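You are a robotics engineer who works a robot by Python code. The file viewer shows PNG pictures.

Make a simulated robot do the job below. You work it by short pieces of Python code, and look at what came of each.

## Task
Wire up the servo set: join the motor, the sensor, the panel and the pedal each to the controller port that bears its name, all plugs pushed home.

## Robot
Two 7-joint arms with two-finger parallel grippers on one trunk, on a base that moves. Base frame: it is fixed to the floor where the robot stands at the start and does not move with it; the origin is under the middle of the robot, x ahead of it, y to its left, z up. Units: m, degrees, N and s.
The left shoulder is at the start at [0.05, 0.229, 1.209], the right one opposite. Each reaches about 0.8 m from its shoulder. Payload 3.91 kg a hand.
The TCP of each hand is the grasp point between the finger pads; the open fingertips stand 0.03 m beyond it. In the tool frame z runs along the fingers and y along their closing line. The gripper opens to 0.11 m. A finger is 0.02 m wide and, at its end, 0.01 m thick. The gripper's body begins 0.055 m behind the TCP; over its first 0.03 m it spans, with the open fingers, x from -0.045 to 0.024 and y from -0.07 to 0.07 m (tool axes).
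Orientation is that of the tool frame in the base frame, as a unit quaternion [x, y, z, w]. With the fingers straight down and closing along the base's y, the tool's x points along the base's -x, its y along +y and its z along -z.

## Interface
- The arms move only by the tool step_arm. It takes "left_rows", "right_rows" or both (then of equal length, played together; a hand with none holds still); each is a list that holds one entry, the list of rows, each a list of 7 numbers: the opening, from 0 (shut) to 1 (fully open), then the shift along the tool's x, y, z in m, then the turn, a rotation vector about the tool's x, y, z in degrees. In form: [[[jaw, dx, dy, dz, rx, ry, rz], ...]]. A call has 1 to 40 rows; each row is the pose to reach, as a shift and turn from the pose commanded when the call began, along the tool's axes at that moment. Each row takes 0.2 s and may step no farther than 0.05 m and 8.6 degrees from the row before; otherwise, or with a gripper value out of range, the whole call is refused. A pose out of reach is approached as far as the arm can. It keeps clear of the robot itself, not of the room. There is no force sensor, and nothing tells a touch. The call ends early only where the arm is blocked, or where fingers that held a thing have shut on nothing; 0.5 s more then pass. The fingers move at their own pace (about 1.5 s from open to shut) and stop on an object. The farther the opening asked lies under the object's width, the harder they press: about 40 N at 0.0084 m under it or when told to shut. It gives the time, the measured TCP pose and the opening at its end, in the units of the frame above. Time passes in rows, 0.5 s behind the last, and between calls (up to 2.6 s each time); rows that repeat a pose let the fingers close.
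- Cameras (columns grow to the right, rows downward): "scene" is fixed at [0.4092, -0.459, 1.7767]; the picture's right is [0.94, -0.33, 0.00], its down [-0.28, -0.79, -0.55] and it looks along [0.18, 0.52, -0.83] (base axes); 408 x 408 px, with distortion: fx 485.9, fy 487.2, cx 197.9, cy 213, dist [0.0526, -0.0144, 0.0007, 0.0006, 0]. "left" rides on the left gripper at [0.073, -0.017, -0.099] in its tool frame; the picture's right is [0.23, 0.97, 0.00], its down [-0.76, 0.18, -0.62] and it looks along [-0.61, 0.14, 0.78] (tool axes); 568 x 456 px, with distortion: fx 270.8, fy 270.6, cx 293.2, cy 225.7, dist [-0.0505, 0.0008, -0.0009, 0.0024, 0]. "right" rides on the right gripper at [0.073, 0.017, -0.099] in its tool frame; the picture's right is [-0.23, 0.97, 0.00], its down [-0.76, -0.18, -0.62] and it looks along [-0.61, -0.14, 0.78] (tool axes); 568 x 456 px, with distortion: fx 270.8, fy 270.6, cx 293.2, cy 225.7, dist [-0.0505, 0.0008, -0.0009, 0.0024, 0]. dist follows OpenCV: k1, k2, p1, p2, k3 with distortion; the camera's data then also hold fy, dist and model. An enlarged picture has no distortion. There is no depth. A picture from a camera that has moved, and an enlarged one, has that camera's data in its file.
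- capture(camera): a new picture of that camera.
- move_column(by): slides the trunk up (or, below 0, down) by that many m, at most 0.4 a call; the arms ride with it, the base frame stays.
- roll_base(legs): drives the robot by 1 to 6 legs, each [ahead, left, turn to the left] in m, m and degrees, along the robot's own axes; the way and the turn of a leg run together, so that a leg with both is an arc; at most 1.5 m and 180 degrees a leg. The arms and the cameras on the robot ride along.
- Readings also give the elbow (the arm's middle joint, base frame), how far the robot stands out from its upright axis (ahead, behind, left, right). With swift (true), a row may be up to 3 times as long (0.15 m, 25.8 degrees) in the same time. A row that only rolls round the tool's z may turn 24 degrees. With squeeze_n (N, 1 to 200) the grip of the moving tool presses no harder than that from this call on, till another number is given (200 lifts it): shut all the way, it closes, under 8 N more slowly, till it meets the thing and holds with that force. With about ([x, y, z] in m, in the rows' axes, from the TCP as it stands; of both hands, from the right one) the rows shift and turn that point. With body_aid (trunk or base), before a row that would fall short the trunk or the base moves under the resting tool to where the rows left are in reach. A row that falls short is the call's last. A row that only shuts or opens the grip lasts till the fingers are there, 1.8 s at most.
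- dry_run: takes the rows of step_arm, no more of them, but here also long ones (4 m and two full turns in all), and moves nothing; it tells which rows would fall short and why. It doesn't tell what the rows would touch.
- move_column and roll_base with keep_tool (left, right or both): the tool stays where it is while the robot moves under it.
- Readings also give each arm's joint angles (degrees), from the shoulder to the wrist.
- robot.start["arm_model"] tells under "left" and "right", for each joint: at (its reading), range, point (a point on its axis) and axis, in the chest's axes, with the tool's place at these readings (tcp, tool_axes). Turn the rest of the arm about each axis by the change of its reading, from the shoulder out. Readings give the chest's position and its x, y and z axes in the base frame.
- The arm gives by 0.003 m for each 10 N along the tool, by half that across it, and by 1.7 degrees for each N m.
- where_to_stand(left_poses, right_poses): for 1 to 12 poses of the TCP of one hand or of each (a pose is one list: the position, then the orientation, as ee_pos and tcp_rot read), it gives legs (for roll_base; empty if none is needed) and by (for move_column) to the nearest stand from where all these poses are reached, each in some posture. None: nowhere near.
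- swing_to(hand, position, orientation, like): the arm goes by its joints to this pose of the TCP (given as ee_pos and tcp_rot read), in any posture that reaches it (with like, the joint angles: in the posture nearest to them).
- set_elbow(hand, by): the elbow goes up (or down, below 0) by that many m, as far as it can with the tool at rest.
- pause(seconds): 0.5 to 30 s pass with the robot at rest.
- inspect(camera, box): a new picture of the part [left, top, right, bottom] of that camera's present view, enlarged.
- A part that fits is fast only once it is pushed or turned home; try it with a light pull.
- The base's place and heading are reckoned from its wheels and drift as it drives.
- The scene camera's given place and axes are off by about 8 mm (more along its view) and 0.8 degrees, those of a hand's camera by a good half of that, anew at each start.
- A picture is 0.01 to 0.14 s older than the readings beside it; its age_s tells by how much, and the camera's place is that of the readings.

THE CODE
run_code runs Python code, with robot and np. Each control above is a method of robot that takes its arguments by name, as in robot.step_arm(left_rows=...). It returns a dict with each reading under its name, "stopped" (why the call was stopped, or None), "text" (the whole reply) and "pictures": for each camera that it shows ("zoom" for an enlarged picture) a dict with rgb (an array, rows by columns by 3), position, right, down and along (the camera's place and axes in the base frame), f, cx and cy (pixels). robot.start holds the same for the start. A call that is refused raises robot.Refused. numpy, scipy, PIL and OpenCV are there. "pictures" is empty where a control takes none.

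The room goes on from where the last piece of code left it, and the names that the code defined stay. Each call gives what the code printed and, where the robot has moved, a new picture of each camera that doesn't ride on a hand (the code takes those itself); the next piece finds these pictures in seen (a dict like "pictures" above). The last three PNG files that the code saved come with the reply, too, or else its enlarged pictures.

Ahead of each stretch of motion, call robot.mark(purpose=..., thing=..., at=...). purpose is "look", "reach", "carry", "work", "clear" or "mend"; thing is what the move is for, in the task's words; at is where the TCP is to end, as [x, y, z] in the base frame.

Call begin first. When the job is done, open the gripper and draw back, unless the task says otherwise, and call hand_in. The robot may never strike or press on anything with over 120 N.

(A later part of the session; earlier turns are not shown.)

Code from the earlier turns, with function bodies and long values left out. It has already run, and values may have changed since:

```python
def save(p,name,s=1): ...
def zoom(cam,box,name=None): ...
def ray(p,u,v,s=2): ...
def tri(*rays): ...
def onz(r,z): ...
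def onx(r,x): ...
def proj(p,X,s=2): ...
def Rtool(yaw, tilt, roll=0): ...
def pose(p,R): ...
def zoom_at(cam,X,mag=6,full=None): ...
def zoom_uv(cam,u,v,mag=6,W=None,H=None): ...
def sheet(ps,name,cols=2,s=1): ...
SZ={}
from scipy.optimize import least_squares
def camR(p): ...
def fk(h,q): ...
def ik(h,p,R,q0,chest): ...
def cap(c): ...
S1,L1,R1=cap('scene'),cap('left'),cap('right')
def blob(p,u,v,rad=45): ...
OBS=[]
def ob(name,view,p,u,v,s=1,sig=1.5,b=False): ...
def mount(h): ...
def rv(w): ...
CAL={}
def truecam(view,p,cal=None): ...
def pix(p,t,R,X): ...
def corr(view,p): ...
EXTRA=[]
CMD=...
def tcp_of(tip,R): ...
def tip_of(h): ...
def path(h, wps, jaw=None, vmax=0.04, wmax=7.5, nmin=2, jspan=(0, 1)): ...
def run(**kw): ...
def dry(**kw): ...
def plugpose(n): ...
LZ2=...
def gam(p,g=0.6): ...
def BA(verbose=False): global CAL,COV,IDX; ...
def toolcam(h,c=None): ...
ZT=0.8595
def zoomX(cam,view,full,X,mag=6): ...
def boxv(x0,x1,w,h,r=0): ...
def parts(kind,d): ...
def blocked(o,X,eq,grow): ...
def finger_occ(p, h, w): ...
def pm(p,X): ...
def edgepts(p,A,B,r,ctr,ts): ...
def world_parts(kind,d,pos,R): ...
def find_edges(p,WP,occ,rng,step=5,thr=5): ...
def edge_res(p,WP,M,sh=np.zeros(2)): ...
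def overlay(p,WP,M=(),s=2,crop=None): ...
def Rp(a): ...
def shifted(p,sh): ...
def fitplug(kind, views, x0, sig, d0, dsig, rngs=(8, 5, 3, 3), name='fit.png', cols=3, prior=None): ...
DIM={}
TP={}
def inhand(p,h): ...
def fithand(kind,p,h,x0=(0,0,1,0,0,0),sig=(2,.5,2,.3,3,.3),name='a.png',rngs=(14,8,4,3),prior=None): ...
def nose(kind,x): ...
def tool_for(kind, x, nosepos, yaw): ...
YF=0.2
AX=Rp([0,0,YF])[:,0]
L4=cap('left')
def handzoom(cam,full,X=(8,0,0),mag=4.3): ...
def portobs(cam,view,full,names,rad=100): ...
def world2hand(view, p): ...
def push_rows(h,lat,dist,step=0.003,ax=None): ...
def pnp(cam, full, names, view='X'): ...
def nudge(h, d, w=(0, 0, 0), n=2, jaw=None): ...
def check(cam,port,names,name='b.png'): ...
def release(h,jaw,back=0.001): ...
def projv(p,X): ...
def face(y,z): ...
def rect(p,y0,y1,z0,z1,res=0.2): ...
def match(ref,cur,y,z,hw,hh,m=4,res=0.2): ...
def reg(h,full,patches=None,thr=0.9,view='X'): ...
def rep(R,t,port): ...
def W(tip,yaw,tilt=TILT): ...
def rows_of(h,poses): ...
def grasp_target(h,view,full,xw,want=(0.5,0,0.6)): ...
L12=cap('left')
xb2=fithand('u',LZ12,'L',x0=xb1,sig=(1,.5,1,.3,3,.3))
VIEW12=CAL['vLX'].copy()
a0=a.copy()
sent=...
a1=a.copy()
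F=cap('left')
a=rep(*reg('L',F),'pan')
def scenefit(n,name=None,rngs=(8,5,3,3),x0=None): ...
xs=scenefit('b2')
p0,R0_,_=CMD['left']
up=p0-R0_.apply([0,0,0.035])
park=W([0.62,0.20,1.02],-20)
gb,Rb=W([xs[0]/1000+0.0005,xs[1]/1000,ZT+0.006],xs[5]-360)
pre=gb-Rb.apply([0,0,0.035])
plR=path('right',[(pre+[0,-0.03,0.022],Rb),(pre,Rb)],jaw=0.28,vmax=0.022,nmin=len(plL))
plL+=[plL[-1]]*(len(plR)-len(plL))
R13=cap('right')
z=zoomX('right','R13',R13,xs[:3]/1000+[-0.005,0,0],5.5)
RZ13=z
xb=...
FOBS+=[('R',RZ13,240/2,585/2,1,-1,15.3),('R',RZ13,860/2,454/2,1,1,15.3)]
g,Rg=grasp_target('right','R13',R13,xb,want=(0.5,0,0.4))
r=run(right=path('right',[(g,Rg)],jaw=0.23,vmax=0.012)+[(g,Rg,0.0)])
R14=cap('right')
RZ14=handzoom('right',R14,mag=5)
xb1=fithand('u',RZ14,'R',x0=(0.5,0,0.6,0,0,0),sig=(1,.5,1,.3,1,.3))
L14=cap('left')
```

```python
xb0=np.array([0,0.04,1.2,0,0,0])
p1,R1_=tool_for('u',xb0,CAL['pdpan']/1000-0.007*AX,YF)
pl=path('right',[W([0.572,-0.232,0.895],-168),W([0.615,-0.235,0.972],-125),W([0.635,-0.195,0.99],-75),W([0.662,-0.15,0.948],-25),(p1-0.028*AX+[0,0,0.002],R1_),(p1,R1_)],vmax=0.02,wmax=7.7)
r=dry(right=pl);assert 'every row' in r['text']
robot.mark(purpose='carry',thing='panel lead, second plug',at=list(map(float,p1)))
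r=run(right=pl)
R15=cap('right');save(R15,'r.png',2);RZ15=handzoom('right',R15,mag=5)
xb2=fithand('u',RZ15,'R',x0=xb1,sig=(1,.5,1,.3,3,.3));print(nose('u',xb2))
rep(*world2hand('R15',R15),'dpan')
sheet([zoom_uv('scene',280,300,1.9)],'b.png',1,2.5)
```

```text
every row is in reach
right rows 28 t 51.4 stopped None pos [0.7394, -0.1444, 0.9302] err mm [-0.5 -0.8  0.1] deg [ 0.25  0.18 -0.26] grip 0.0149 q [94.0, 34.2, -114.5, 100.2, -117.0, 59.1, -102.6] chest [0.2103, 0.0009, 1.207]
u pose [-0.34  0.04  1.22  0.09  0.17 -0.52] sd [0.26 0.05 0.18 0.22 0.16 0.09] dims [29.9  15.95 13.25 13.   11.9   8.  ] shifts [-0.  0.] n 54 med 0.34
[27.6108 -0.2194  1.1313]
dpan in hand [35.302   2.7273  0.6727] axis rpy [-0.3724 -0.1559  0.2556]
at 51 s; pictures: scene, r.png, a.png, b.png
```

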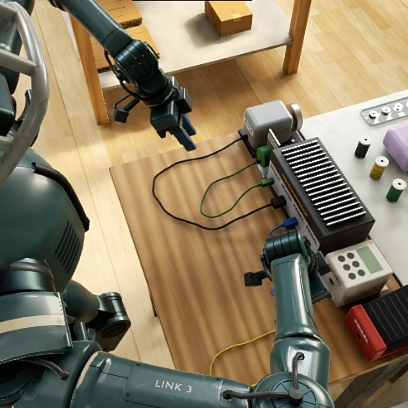

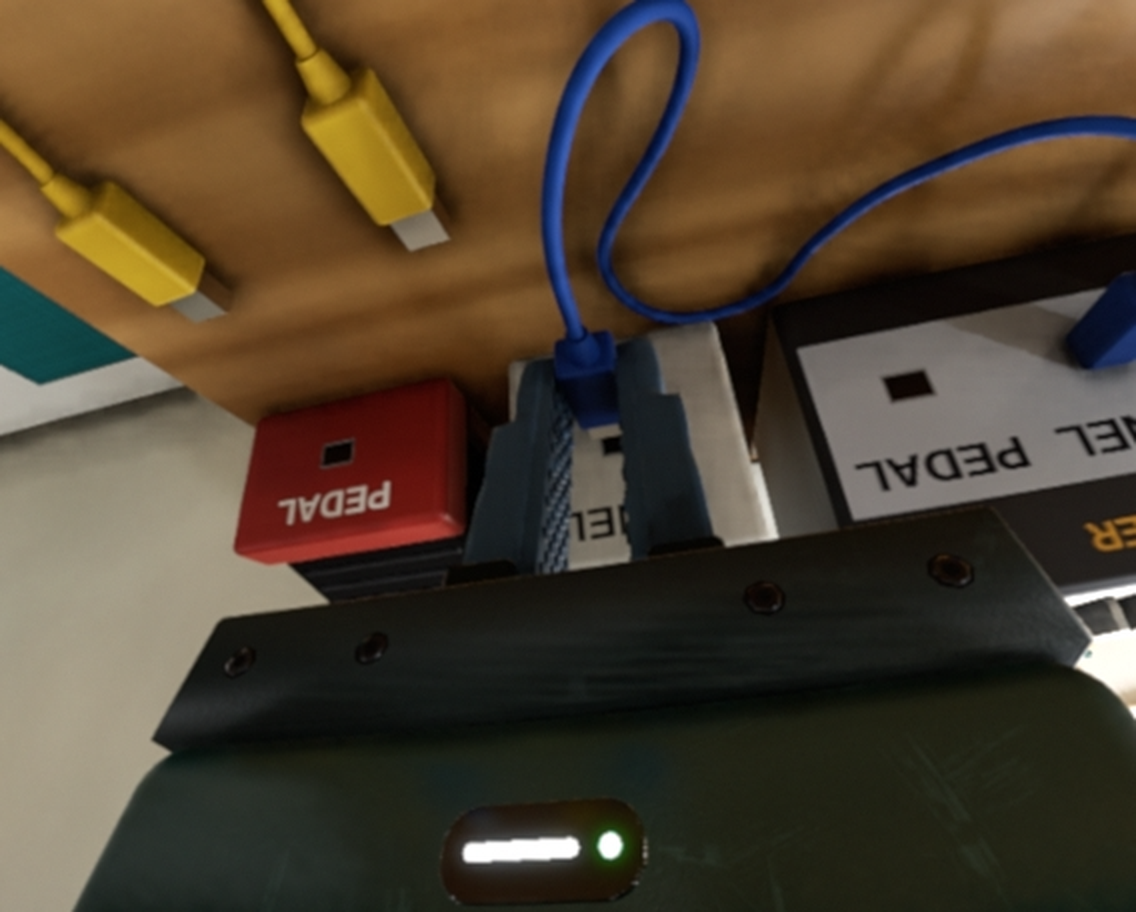

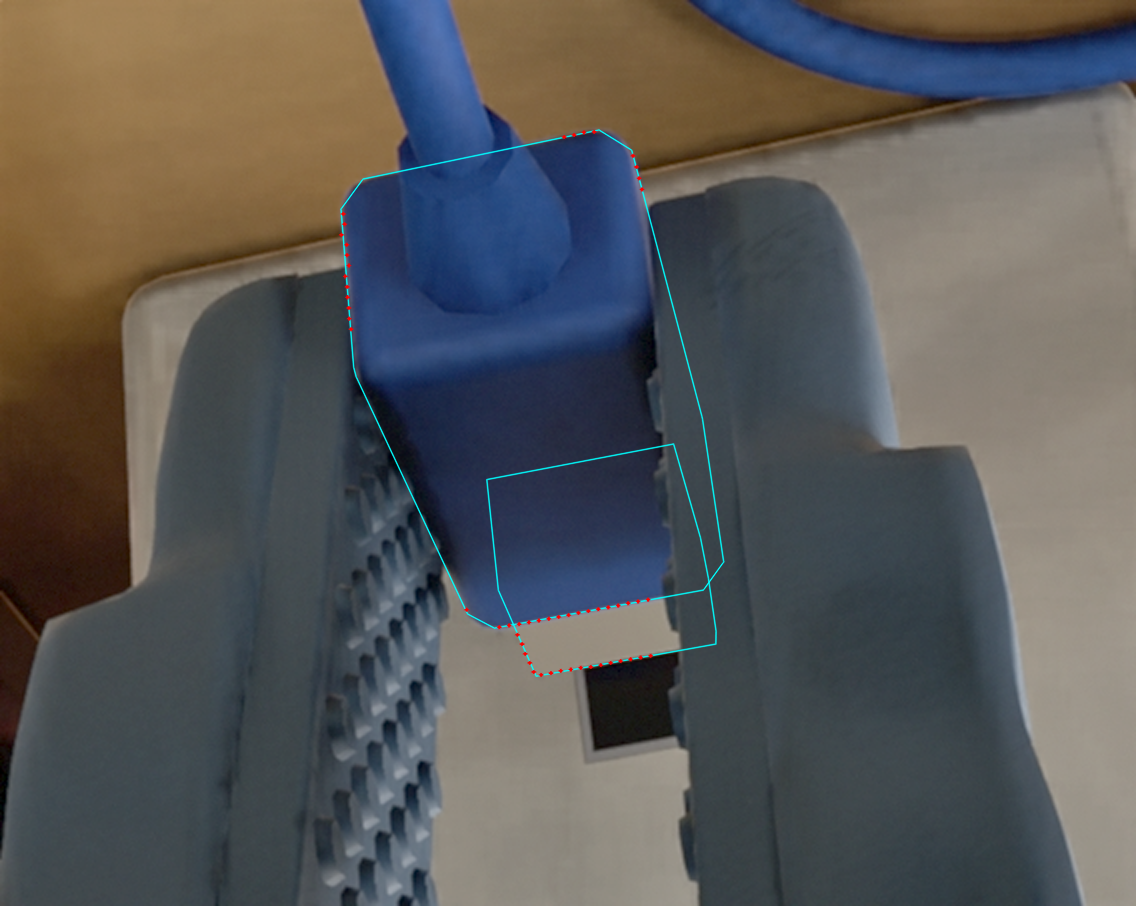

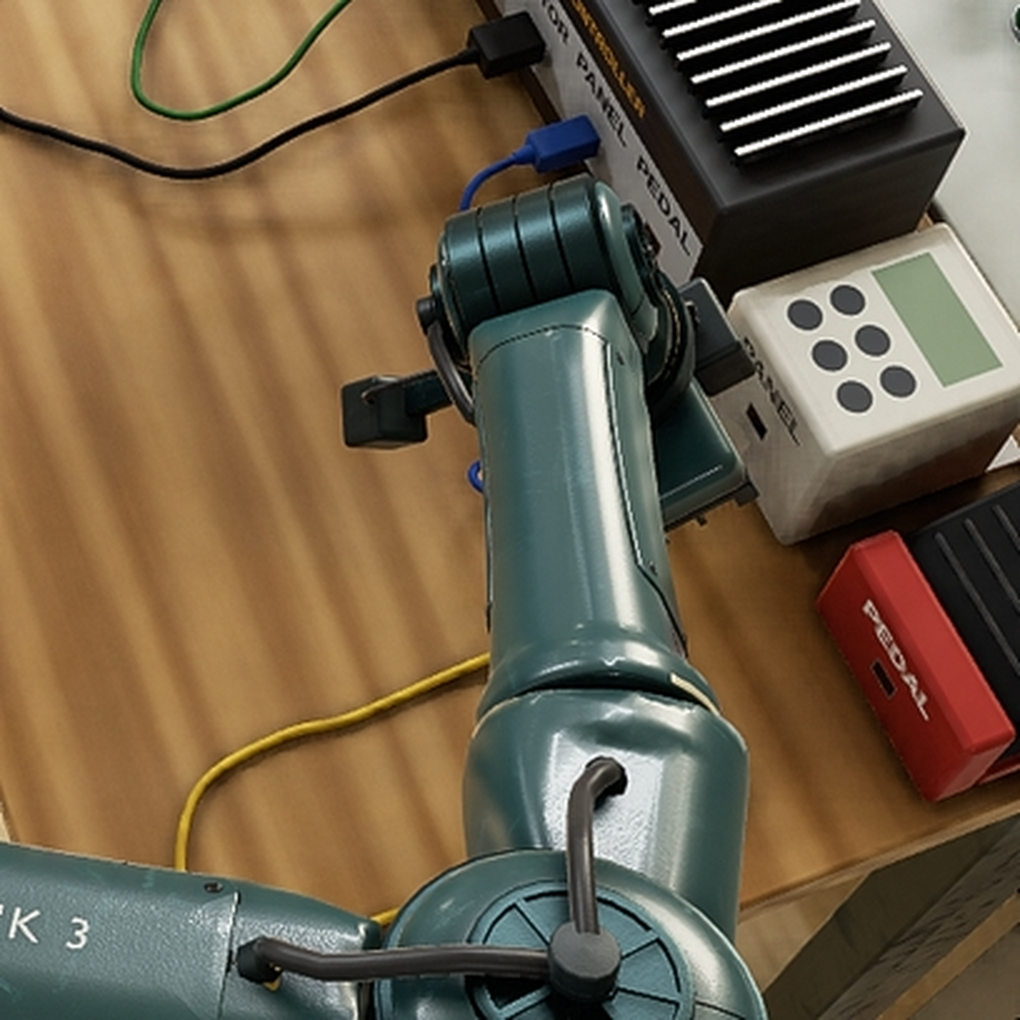

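```python
ims=portobs('right','R15',R15,['ped','dped'])
ob('dpanc','R15',RZ15,594,751,2,sig=0.8)
ob('dpanc','L2',LZ2['dpan'],242,735-453,sig=0.8)
EXTRA.append(lambda c:(c['pdpanc']-c['pdpan']-[0,-6.5,4.5])/0.08)
BA()
a=rep(*world2hand('R15',R15),'dpan')
xb2=fithand('u',RZ15,'R',x0=xb2,sig=(1,.5,1,.3,3,.3),name=None,rngs=(4,3));print(nose('u',xb2))
REF=corr('L4',L4)
sheet(ims,'a.png',2)
sheet([gam(dict(rgb=rect(corr(v,p),-310,30,855,960,0.25))) for v,p in(('L12',L12),('R15',R15))],'b.png',1)
```

```text
cost 37.271073806751204 381 168
out y1_rl L0 [-0.0784 -2.5341]
fing [ 0.1  0.6  0.1  0.6 -0.1  0.1 -0.4 -0.7 -0.8 -0.6  0.  -0.   0.1  1.2  0.3 -0.1  0.3  0.2  0.1 -0.7 -0.4 -0.2  0.3  0. ]
mS [-4.99  2.78 -5.21  0.78 -0.28  0.65] [4.12 3.7  2.02 0.19 0.23 0.15]
mL [-3.58 -4.56  5.99 -0.09  0.09  0.12] [0.28 0.61 0.67 0.14 0.1  0.07]
mR [-0.9  -2.33 -6.13 -0.33 -0.42 -0.03] [0.33 0.64 0.69 0.14 0.11 0.08]
base [-0.67  1.54 -0.13] [1.18 1.66 0.13]
fg [ 9.79  0.83 29.8 ] [0.08 0.12 0.68]
vL0 [-0.21  0.03  0.44  0.02  0.01 -0.03] [0.67 0.66 0.64 0.08 0.08 0.09]
vL1 [-0.45  0.29  0.17  0.02  0.03  0.03] [0.63 0.56 0.57 0.07 0.08 0.07]
vL12 [ 0.08 -1.03  0.93 -0.01 -0.05 -0.06] [0.46 0.45 0.5  0.08 0.1  0.09]
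vL2 [-0.   -0.23 -0.49  0.02 -0.01 -0.01] [0.42 0.44 0.49 0.06 0.09 0.08]
vL4 [-0.04 -0.17  0.02  0.03  0.   -0.02] [0.42 0.45 0.46 0.07 0.09 0.08]
vR0 [ 0.19  0.05  0.06  0.01 -0.01 -0.01] [0.67 0.66 0.68 0.09 0.09 0.09]
vR1 [ 0.64  0.43 -0.15  0.02 -0.05  0.01] [0.68 0.61 0.6  0.08 0.09 0.07]
vR15 [-0.13  0.5  -1.02 -0.06  0.05  0.08] [0.48 0.5  0.54 0.08 0.1  0.09]
pdpan [ 787.74 -143.27  904.01] [0.74 0.47 0.86]
pdpanc [ 787.76 -149.76  908.51] [0.74 0.48 0.86]
pdped [ 788.21 -253.8   886.79] [0.88 0.68 0.97]
pmot [787.08  66.49 903.92] [0.73 0.42 0.84]
ppan [787.31   8.38 903.92] [0.72 0.4  0.84]
pped [787.54 -49.86 903.93] [0.7  0.41 0.84]
ppin [716.8  119.36 865.04] [0.82 0.54 1.09]
psens [786.84 124.56 903.91] [0.75 0.47 0.84]
dpan in hand [35.7231  2.208   1.7352] axis rpy [-0.3094 -0.2099  0.1781]
u pose [-0.35  0.04  1.18  0.03  0.22 -0.55] sd [0.27 0.05 0.19 0.22 0.16 0.08] dims [29.9  15.95 13.25 13.   11.9   8.  ] shifts [-0.  0.] n 54 med 0.3
[27.6028 -0.2239  1.0695]
at 51 s; pictures: a.png, b.png
```

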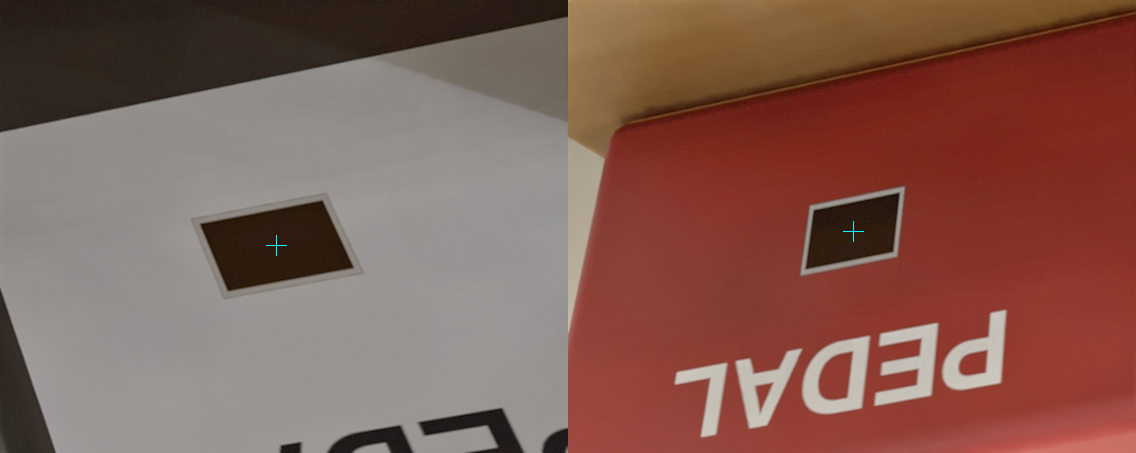

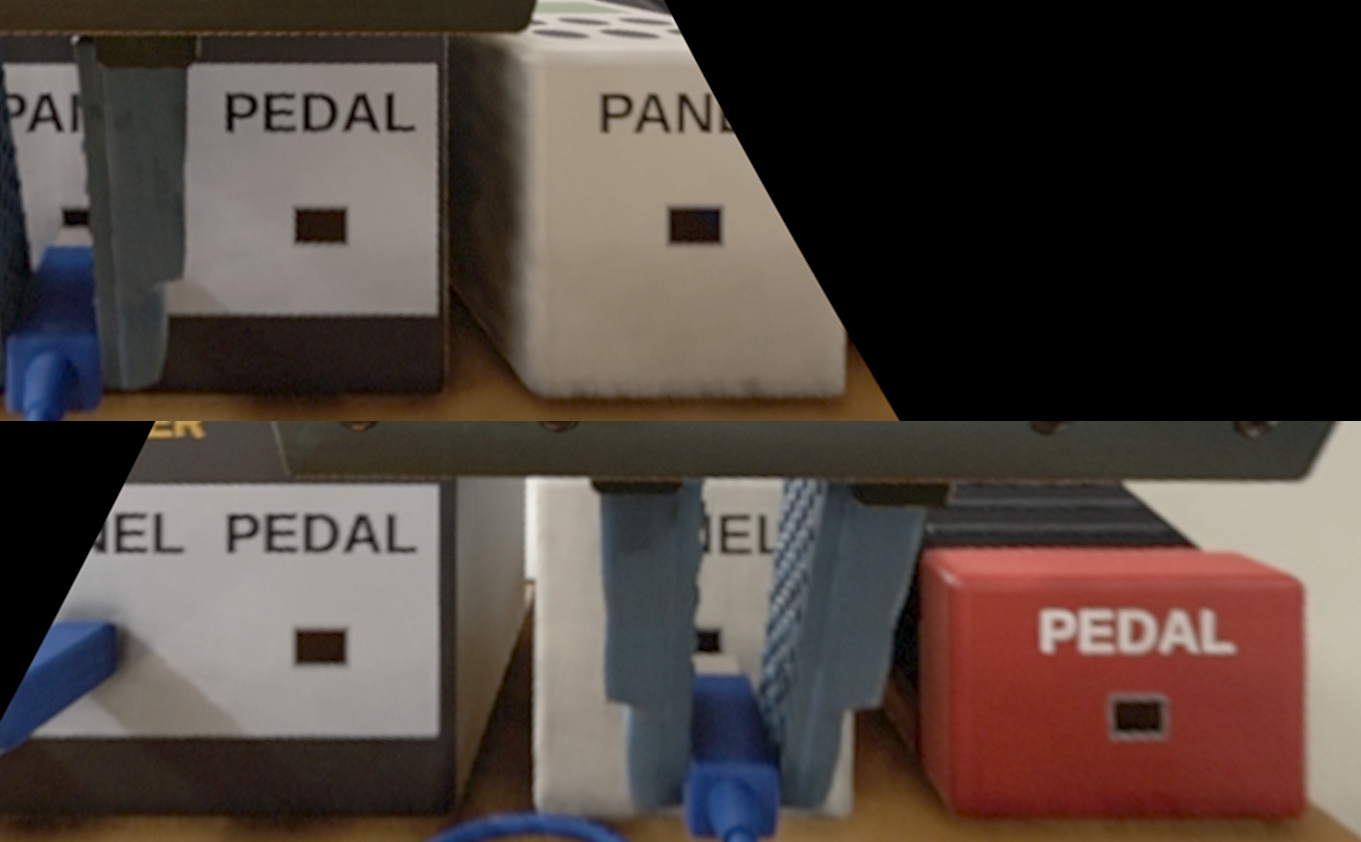

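```python
REF=corr('R15',R15)
PATCH=[(-8,932,8,7),(-36,932,11,7),(-62,932,12,7),(-50,904,9,7),(-240,907,11,7),(-266,907,12,7),(-253.8,886.8,9,7),(-155,932,5,6)]
a0=a.copy()
robot.mark(purpose='work',thing='panel lead, second plug',at=list(map(float,CMD['right'][0]+0.021*AX)))
pl=push_rows('right',[0,0.0024,0.0006],0.014);sent=0.014
r=run(right=pl)
F=cap('right');a=rep(*reg('R',F),'dpan')
if a[0]<25.2:
    r=run(right=nudge('right',0.0132*AX,(0,-0.6,0),5));sent+=0.0132
    F=cap('right');a=rep(*reg('R',F),'dpan')
print('given',sent*1000-(a0[0]-a[0]),'gap',a[0]-xb2[0]-15)
sheet([gam(handzoom('right',F,mag=5))],'b.png',1,2)
sheet([SZ['dpan'],zoom_uv('scene',331,281)],'a.png',2,1.5)
```

```text
right rows 6 t 53.1 stopped None pos [0.752, -0.141, 0.9314] err mm [-1.9  0.1  0.7] deg [ 0.25  0.18 -0.26] grip 0.0149 q [93.7, 32.7, -113.9, 97.0, -115.5, 58.7, -104.7] chest [0.2103, -0.0005, 1.206]
view [-0.56 -0.07 -1.55  0.04  0.07  0.01] [(-36, 932), (-62, 932), (-50, 904), (-240, 907), (-266, 907), (-253.8, 886.8)] res [ 0.2  0.1 -0.2  0.1 -0.1 -0.2  0.2  0.1  0.3 -0.2 -0.5 -0. ]
dpan in hand [23.9817 -0.5562  0.6601] axis rpy [-0.25   -0.1943  0.2881]
right rows 5 t 54.3 stopped None pos [0.7604, -0.1409, 0.9321] err mm [-6.4  0.2  1.5] deg [-0.09  0.89 -0.34] grip 0.0149 q [93.4, 31.6, -113.7, 94.4, -114.3, 58.5, -106.5] chest [0.2086, 0.001, 1.2055]
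view [-0.81  1.67  0.23  0.01  0.01 -0.02] [(-36, 932), (-62, 932), (-50, 904), (-240, 907), (-266, 907), (-253.8, 886.8)] res [-0.1  0.1  0.3 -0.2 -0.1  0.2  0.3  0.  -0.  -0.1 -0.4 -0.1]
dpan in hand [15.061  -0.4257  0.6548] axis rpy [ 0.0748 -0.2832  0.2837]
given 6.537923187244317 gap 0.4066922636080008
at 54 s; pictures: scene, b.png, a.png
```

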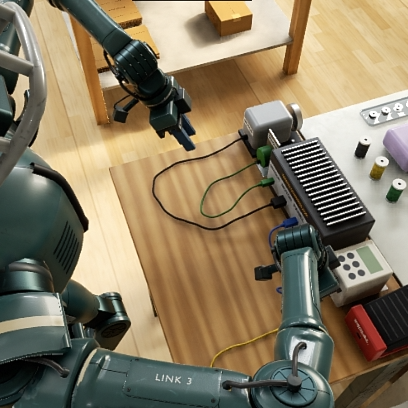

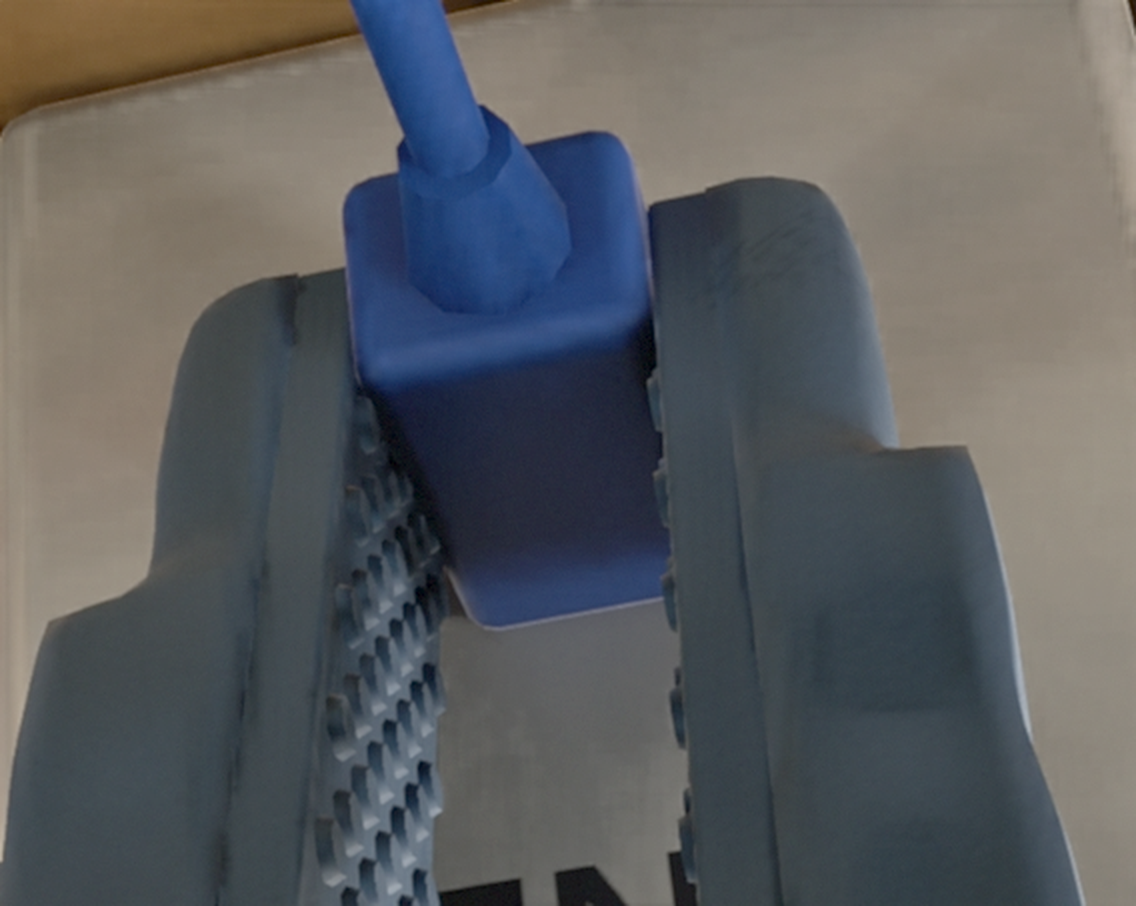

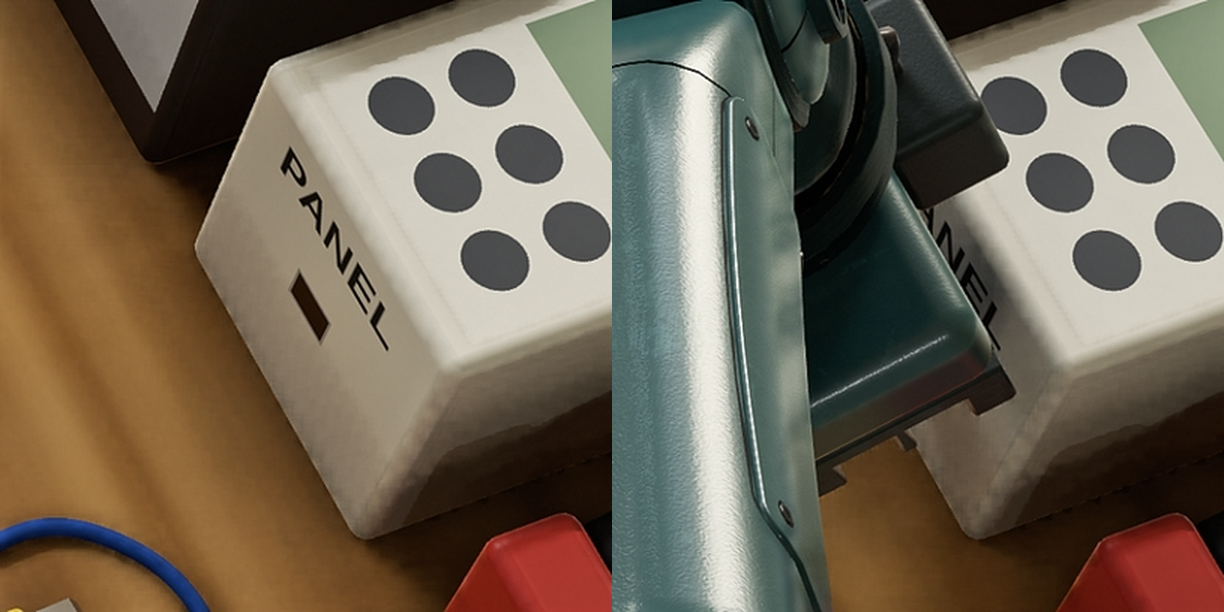

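```python
a1=a.copy()
r=run(right=nudge('right',-0.0079*AX+[0,-0.0002,-0.0004],(0,0.7,0),3))
F=cap('right');a=rep(*reg('R',F),'dpan')
assert abs(a[0]-a1[0])<0.6
z=zoomX('right','RX',F,TP['y2'][:3]/1000+[0.005,0,0],4)
xy2,_=fitplug('u',[(corr('RX',z),[],0.01)],TP['y2'],[3,3,.3,.5,.5,2],DIM['u'],[.003]*6,rngs=(12,8,5,3),name=None)
assert np.linalg.norm(xy2[:2]-TP['y2'][:2])<2
CMD['right'][0]=CMD['right'][0]+[-0.0005,-0.0017,-0.0001]
p0,R0_,_=CMD['right'];up=p0-R0_.apply([0,0,0.03])
robot.mark(purpose='clear',thing='panel lead, second plug',at=list(map(float,up)))
r=run(right=[(p0,R0_,0.27)])
g,Rg=W([xy2[0]/1000-0.0005,xy2[1]/1000,ZT+0.0063],xy2[5])
pl=path('right',[(up,R0_),(g+[-0.006,0,0.042],Rg),(g,Rg)],jaw=0.27,vmax=0.02)
r=dry(right=pl);assert 'every row' in r['text']
robot.mark(purpose='reach',thing='pedal lead, first plug',at=list(map(float,g)))
r=run(right=pl)
R16=cap('right');save(R16,'r.png',2);RZ16=handzoom('right',R16,mag=5)
q=inhand(RZ16,'R');xy,_=fitplug('u',[(q,finger_occ(q,'R',29),0.01)],[0.5,0,0.4,0,0,0],[2,2,2,1,1,2],DIM['u'],[.003]*6,rngs=(20,14,8,4,3),name='a.png')
sheet([gam(zoomX('left','L14',L14,[0.77,-0.143,0.904],6))],'b.png',1,2)
```

```text
right rows 3 t 55.2 stopped None pos [0.7602, -0.1409, 0.9318] err mm [1.  0.4 1.5] deg [ 0.   -0.28 -0.2 ] grip 0.0149 q [93.4, 32.0, -113.7, 95.3, -115.4, 58.5, -105.5] chest [0.2111, 0.0001, 1.2073]
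view [-1.04  0.02 -0.97 -0.02  0.05 -0.01] [(-36, 932), (-62, 932), (-50, 904), (-240, 907), (-266, 907), (-253.8, 886.8)] res [ 0.   0.1  0.1 -0.1 -0.1  0.   0.2  0.1  0.1 -0.1 -0.3 -0. ]
dpan in hand [15.0255 -0.4535  0.6981] axis rpy [0.1023 0.1589 0.3214]
u pose [ 697.66 -257.48  866.48   -0.58    0.7     2.93] sd [0.05 0.11 0.11 0.34 0.17 0.19] dims [29.9  15.95 13.25 13.   11.9   8.  ] shifts [-0.  0.] n 178 med 0.36
right rows 1 t 55.9 stopped None pos [0.7592, -0.1419, 0.9302] err mm [ 0.5  1.1 -0. ] deg [ 0.02  0.08 -0.31] grip 0.03 q [93.3, 32.0, -113.7, 95.1, -114.8, 58.5, -105.9] chest [0.2108, 0.0001, 1.2073]
every row is in reach
right rows 15 t 59.4 stopped None pos [0.6843, -0.2567, 0.8932] err mm [-0.2  1.4  0.2] deg [-0.03 -0.07 -0.12] grip 0.03 q [91.6, 55.7, -120.2, 111.7, -127.1, 51.3, -109.9] chest [0.2093, 0.0016, 1.21]
u pose [ 0.3   0.1   1.66 -0.02  1.04  0.52] sd [0.22 0.03 0.14 0.2  0.13 0.07] dims [29.9  15.95 13.25 13.   11.9   8.  ] shifts [0. 0.] n 119 med 0.37
at 59 s; pictures: scene, r.png, a.png, b.png
```

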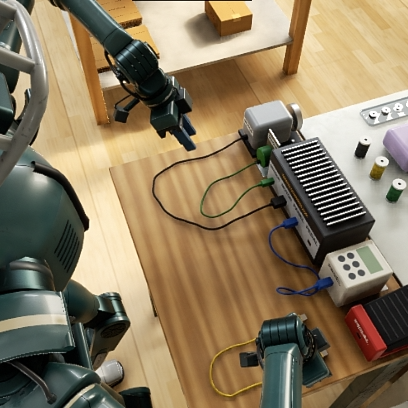

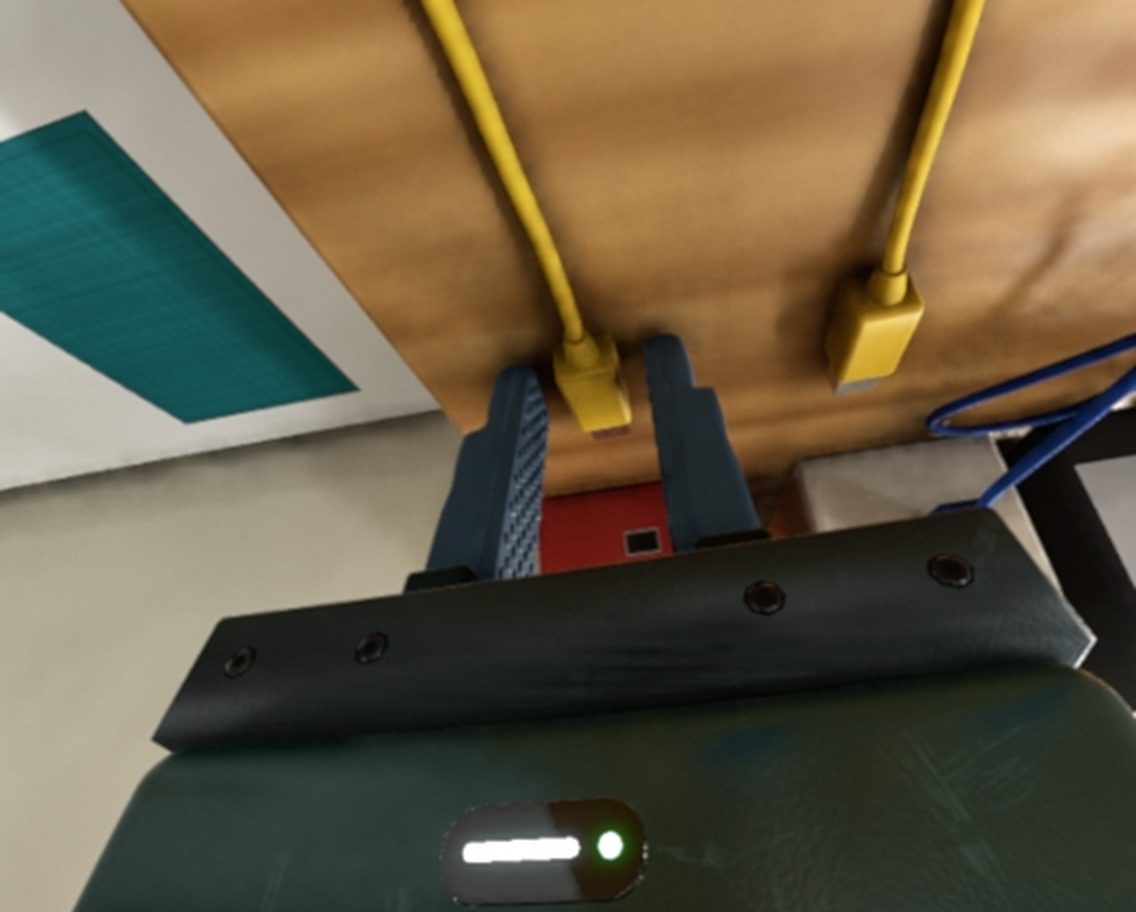

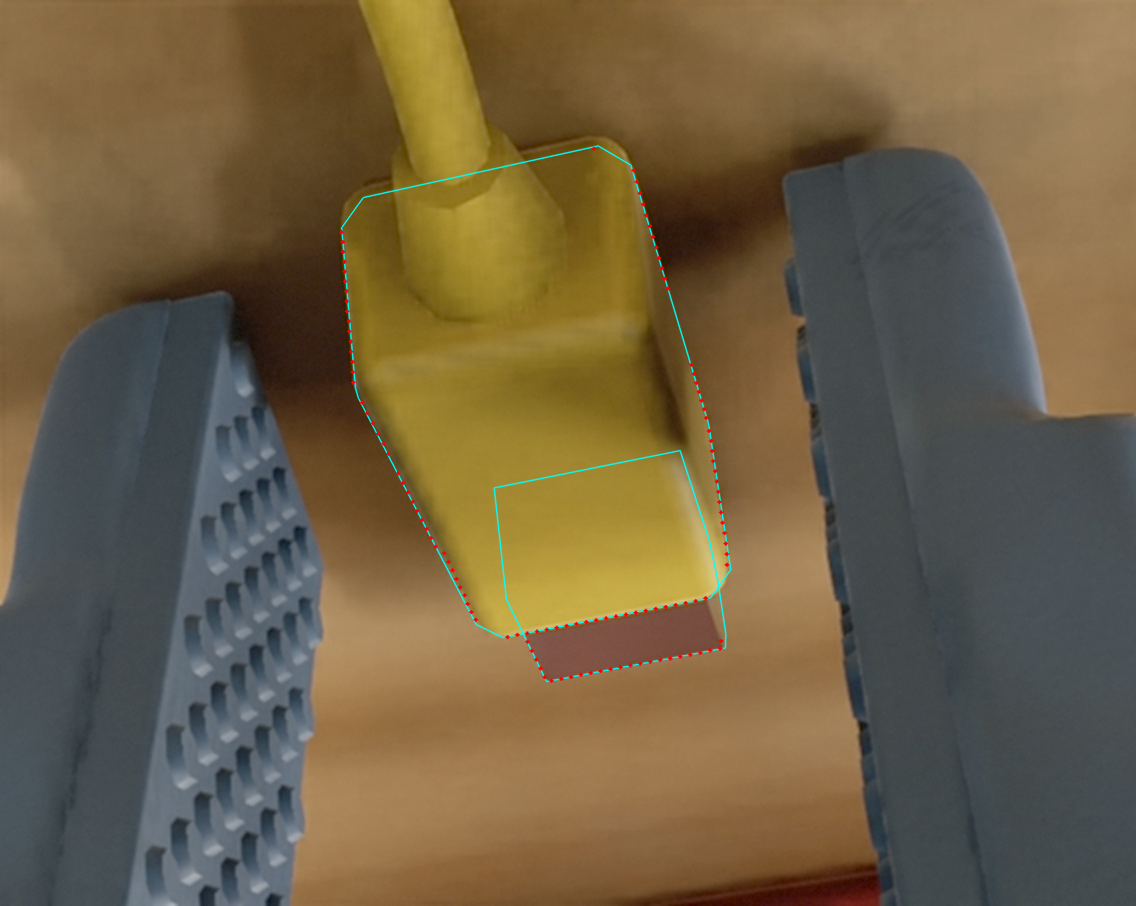

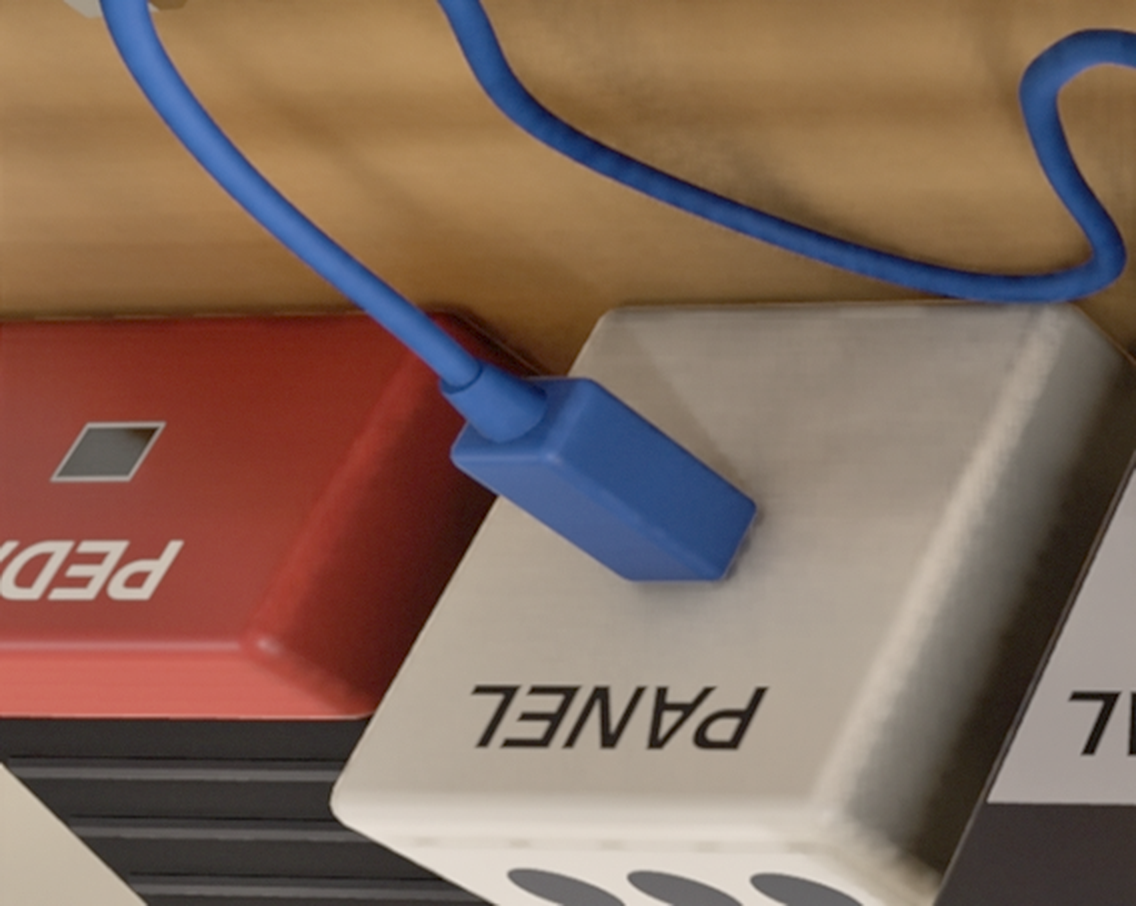

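```python
xy,_=fitplug('u',[(q,finger_occ(q,'R',29),0.01)],[0.6,0,1.3,0,0,0.3],[2,2,2,.3,.03,2],DIM['u'],[.003]*6,rngs=(5,4,3),name=None)
ims=portobs('right','R16',R16,['dped'])
p0,R0_,_=CMD['right']
r=run(right=[(p0,R0_,0.0)])
assert 0.0135<r['right_grip_width']<0.0165
x0=np.array([xy[0],0,xy[2],0,0,0])
p1,R1_=tool_for('u',x0,CAL['pdped']/1000-0.007*AX,YF)
pl=path('right',[(p0+[0.004,0.0003,0.014],R0_),(p1-0.018*AX,R1_),(p1,R1_)],vmax=0.014)
robot.mark(purpose='carry',thing='pedal lead, first plug',at=list(map(float,p1)))
r=run(right=pl)
R17=cap('right');save(R17,'r.png',2);RZ17=handzoom('right',R17,mag=5)
xy2=fithand('u',RZ17,'R',x0=x0,sig=(.5,.5,.5,.3,.5,.3),rngs=(6,4,3));print(nose('u',xy2))
rep(*world2hand('R17',R17),'dped')
sheet([gam(dict(rgb=rect(corr(v,p),-310,30,855,960,0.25))) for v,p in(('R17',R17),('R15',R15))],'b.png',1)
```

```text
u pose [0.51 0.04 1.35 0.17 0.01 0.66] sd [0.2  0.03 0.12 0.17 0.03 0.07] dims [29.9  15.95 13.25 13.   11.9   8.  ] shifts [-0. -0.] n 119 med 0.52
right rows 1 t 59.9 stopped None pos [0.6843, -0.2567, 0.8934] err mm [-0.2  1.4  0.4] deg [-0.03 -0.07 -0.12] grip 0.0151 q [91.6, 55.8, -120.2, 111.8, -127.1, 51.3, -109.9] chest [0.2093, 0.0016, 1.21]
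right rows 7 t 61.8 stopped None pos [0.7408, -0.2529, 0.9114] err mm [ 0.7  1.1 -1.2] deg [ 0.06 -0.07  0.05] grip 0.0147 q [94.2, 49.0, -118.7, 101.0, -117.3, 51.1, -114.9] chest [0.2113, 0.0011, 1.2074]
u pose [0.17 0.09 1.44 0.09 0.87 0.03] sd [0.24 0.05 0.16 0.23 0.15 0.09] dims [29.9  15.95 13.25 13.   11.9   8.  ] shifts [ 0. -0.] n 47 med 0.21
[28.1168  0.1034  1.0182]
dped in hand [36.8404 -1.1009  2.053 ] axis rpy [ 0.0315 -0.0869  0.0738]
at 62 s; pictures: scene, r.png, a.png, b.png
```

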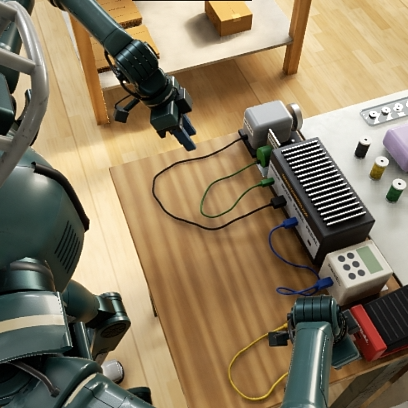

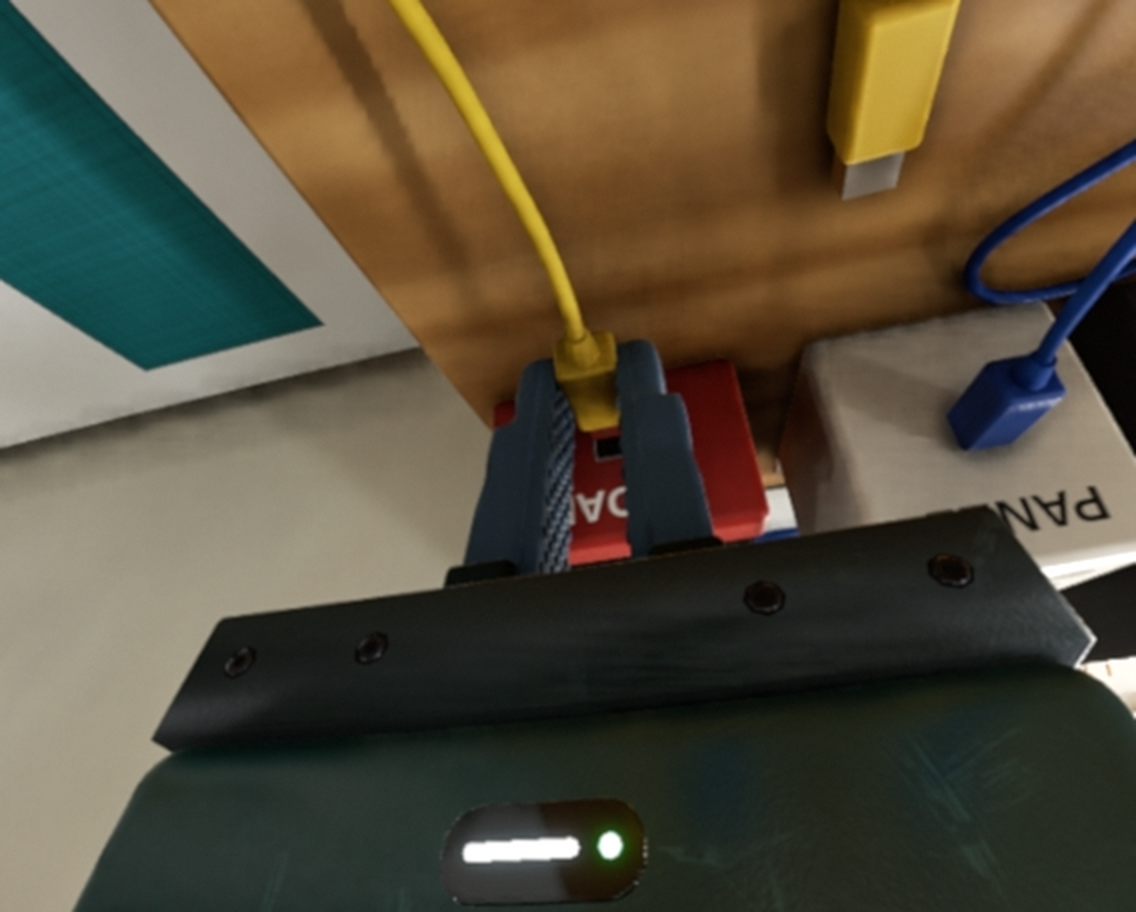

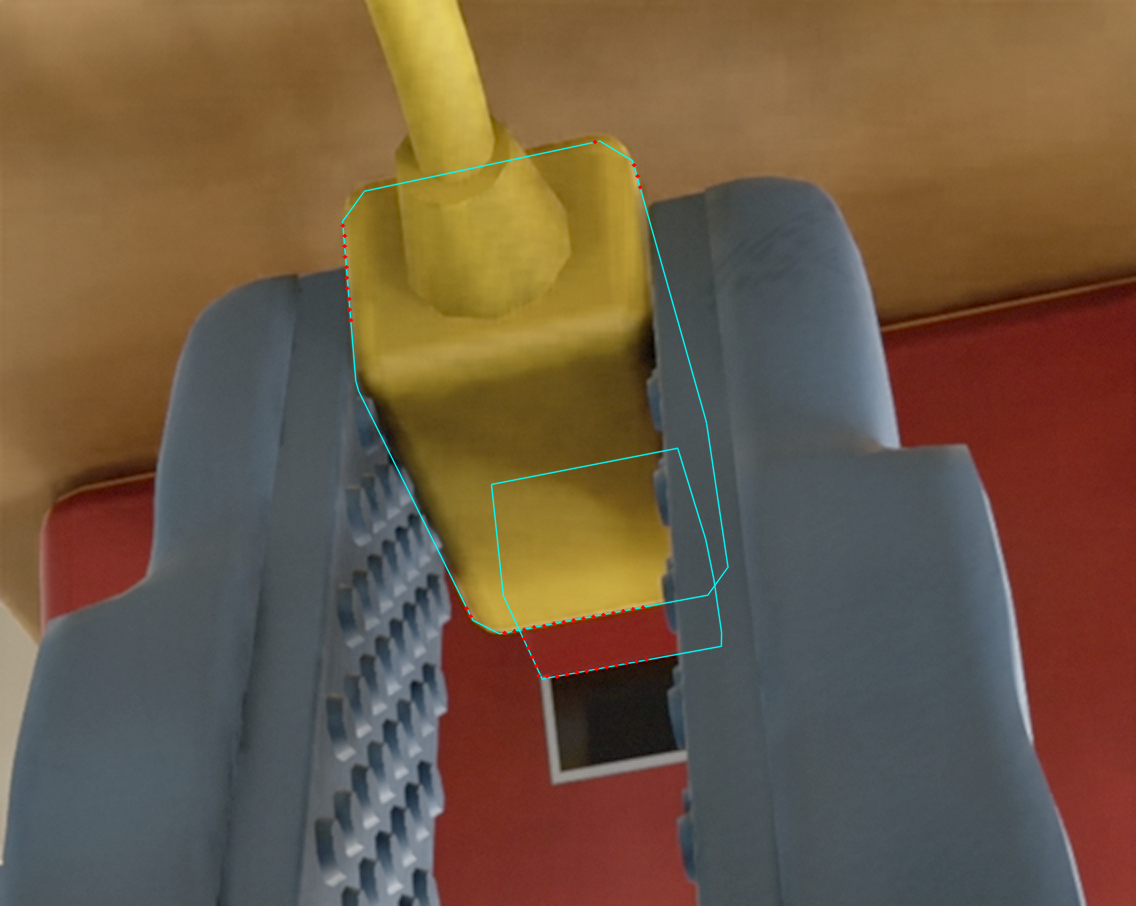

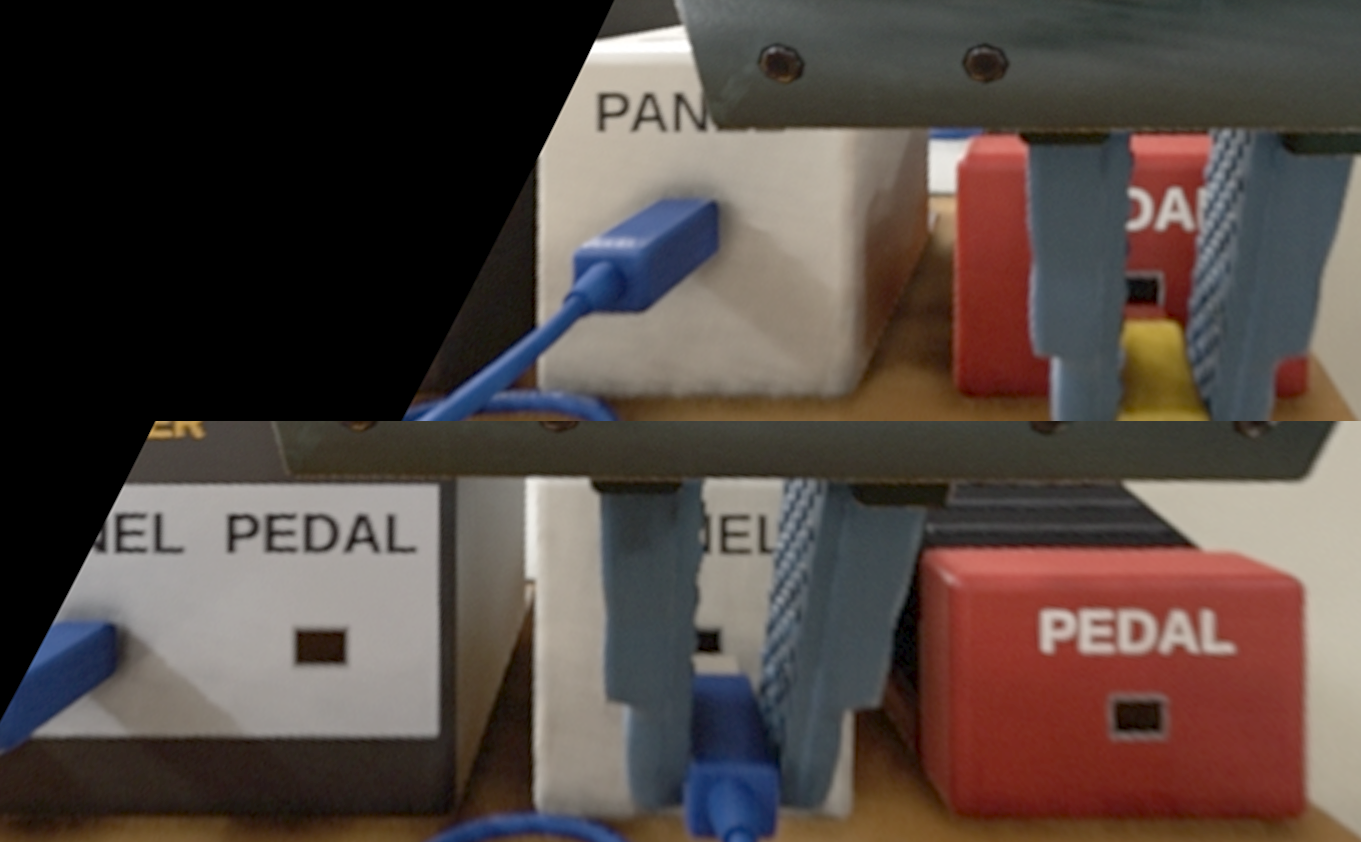

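```python
def reg(h,full,patches=None,thr=0.88,view='X',extra=()):
    view=h+view;CAL['v'+view]=np.zeros(6)
    for it in range(2):
        cur=corr(view,full);C=[]
        for pa in (patches or PATCH):
            y,z,hw,hh=pa[:4];dy,dz,sc=match(pa[4] if len(pa)>4 else REF,cur,y,z,hw,hh)
            if sc>thr: C.append((face(y,z),projv(cur,face(y+dy,z+dz)),y,z,sc))
        def f(d):
            CAL['v'+view]=d;q=corr(view,full)
            return np.r_[np.concatenate([(projv(q,c[0])-c[1])/0.15 for c in C]+[(projv(corr(view,p),X)-uv)/0.6 for p,X,uv in extra]),d/[1,1,1,.12,.12,.12]]
        s=least_squares(f,CAL['v'+view].copy(),loss='soft_l1');f(s.x)
    print('view',s.x.round(2),[(c[2],c[3]) for c in C],'res',s.fun[:-6].round(1))
    return world2hand(view,full)
cL12,cR15=corr('L12',L12),corr('R15',R15)
PATCH=[(-128,932,10,7,cL12),(-260,907,7,7,cR15),(-222,861,6,4,cR15)][:2]
a=rep(*reg('R',R17,extra=[(RZ17,(CAL['pdped']+[0,-6.5,4.5])/1000,np.array([561.5,771.5])/2-.25)]),'dped')
CAL['vR17']=CAL['vRX'].copy();cR17=corr('R17',R17)
z=zoomX('right','R17',R17,TP['y1'][:3]/1000+[0.012,0,0],3.5)
xy1,_=fitplug('u',[(corr('R17',z),[],0.01)],TP['y1'],[3,3,.3,.5,.5,3],DIM['u'],[.003]*6,rngs=(25,15,8,5,3),name='a.png');print(TP['y1'])
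zl=zoomX('left','L14',L14,[0.775,-0.254,0.887],6);sheet([gam(zl)],'b.png',1,2)
```

```text
view [ 0.04 -0.8  -0.31  0.03 -0.   -0.02] [(-128, 932), (-260, 907)] res [ 0.   0.  -0.9 -0.8  0.5  0.6]
dped in hand [36.8057 -0.2746  2.365 ] axis rpy [ 0.0045 -0.0844  0.0978]
u pose [ 692.83 -183.08  867.02   -0.7     0.29    3.25] sd [0.1  0.07 0.12 0.28 0.13 0.08] dims [29.9  15.95 13.25 13.   11.9   8.  ] shifts [-0.  0.] n 167 med 0.36
[ 693.6377 -182.6136  866.0107    0.2192   -0.0008    3.2712]
at 62 s; pictures: a.png, b.png
```

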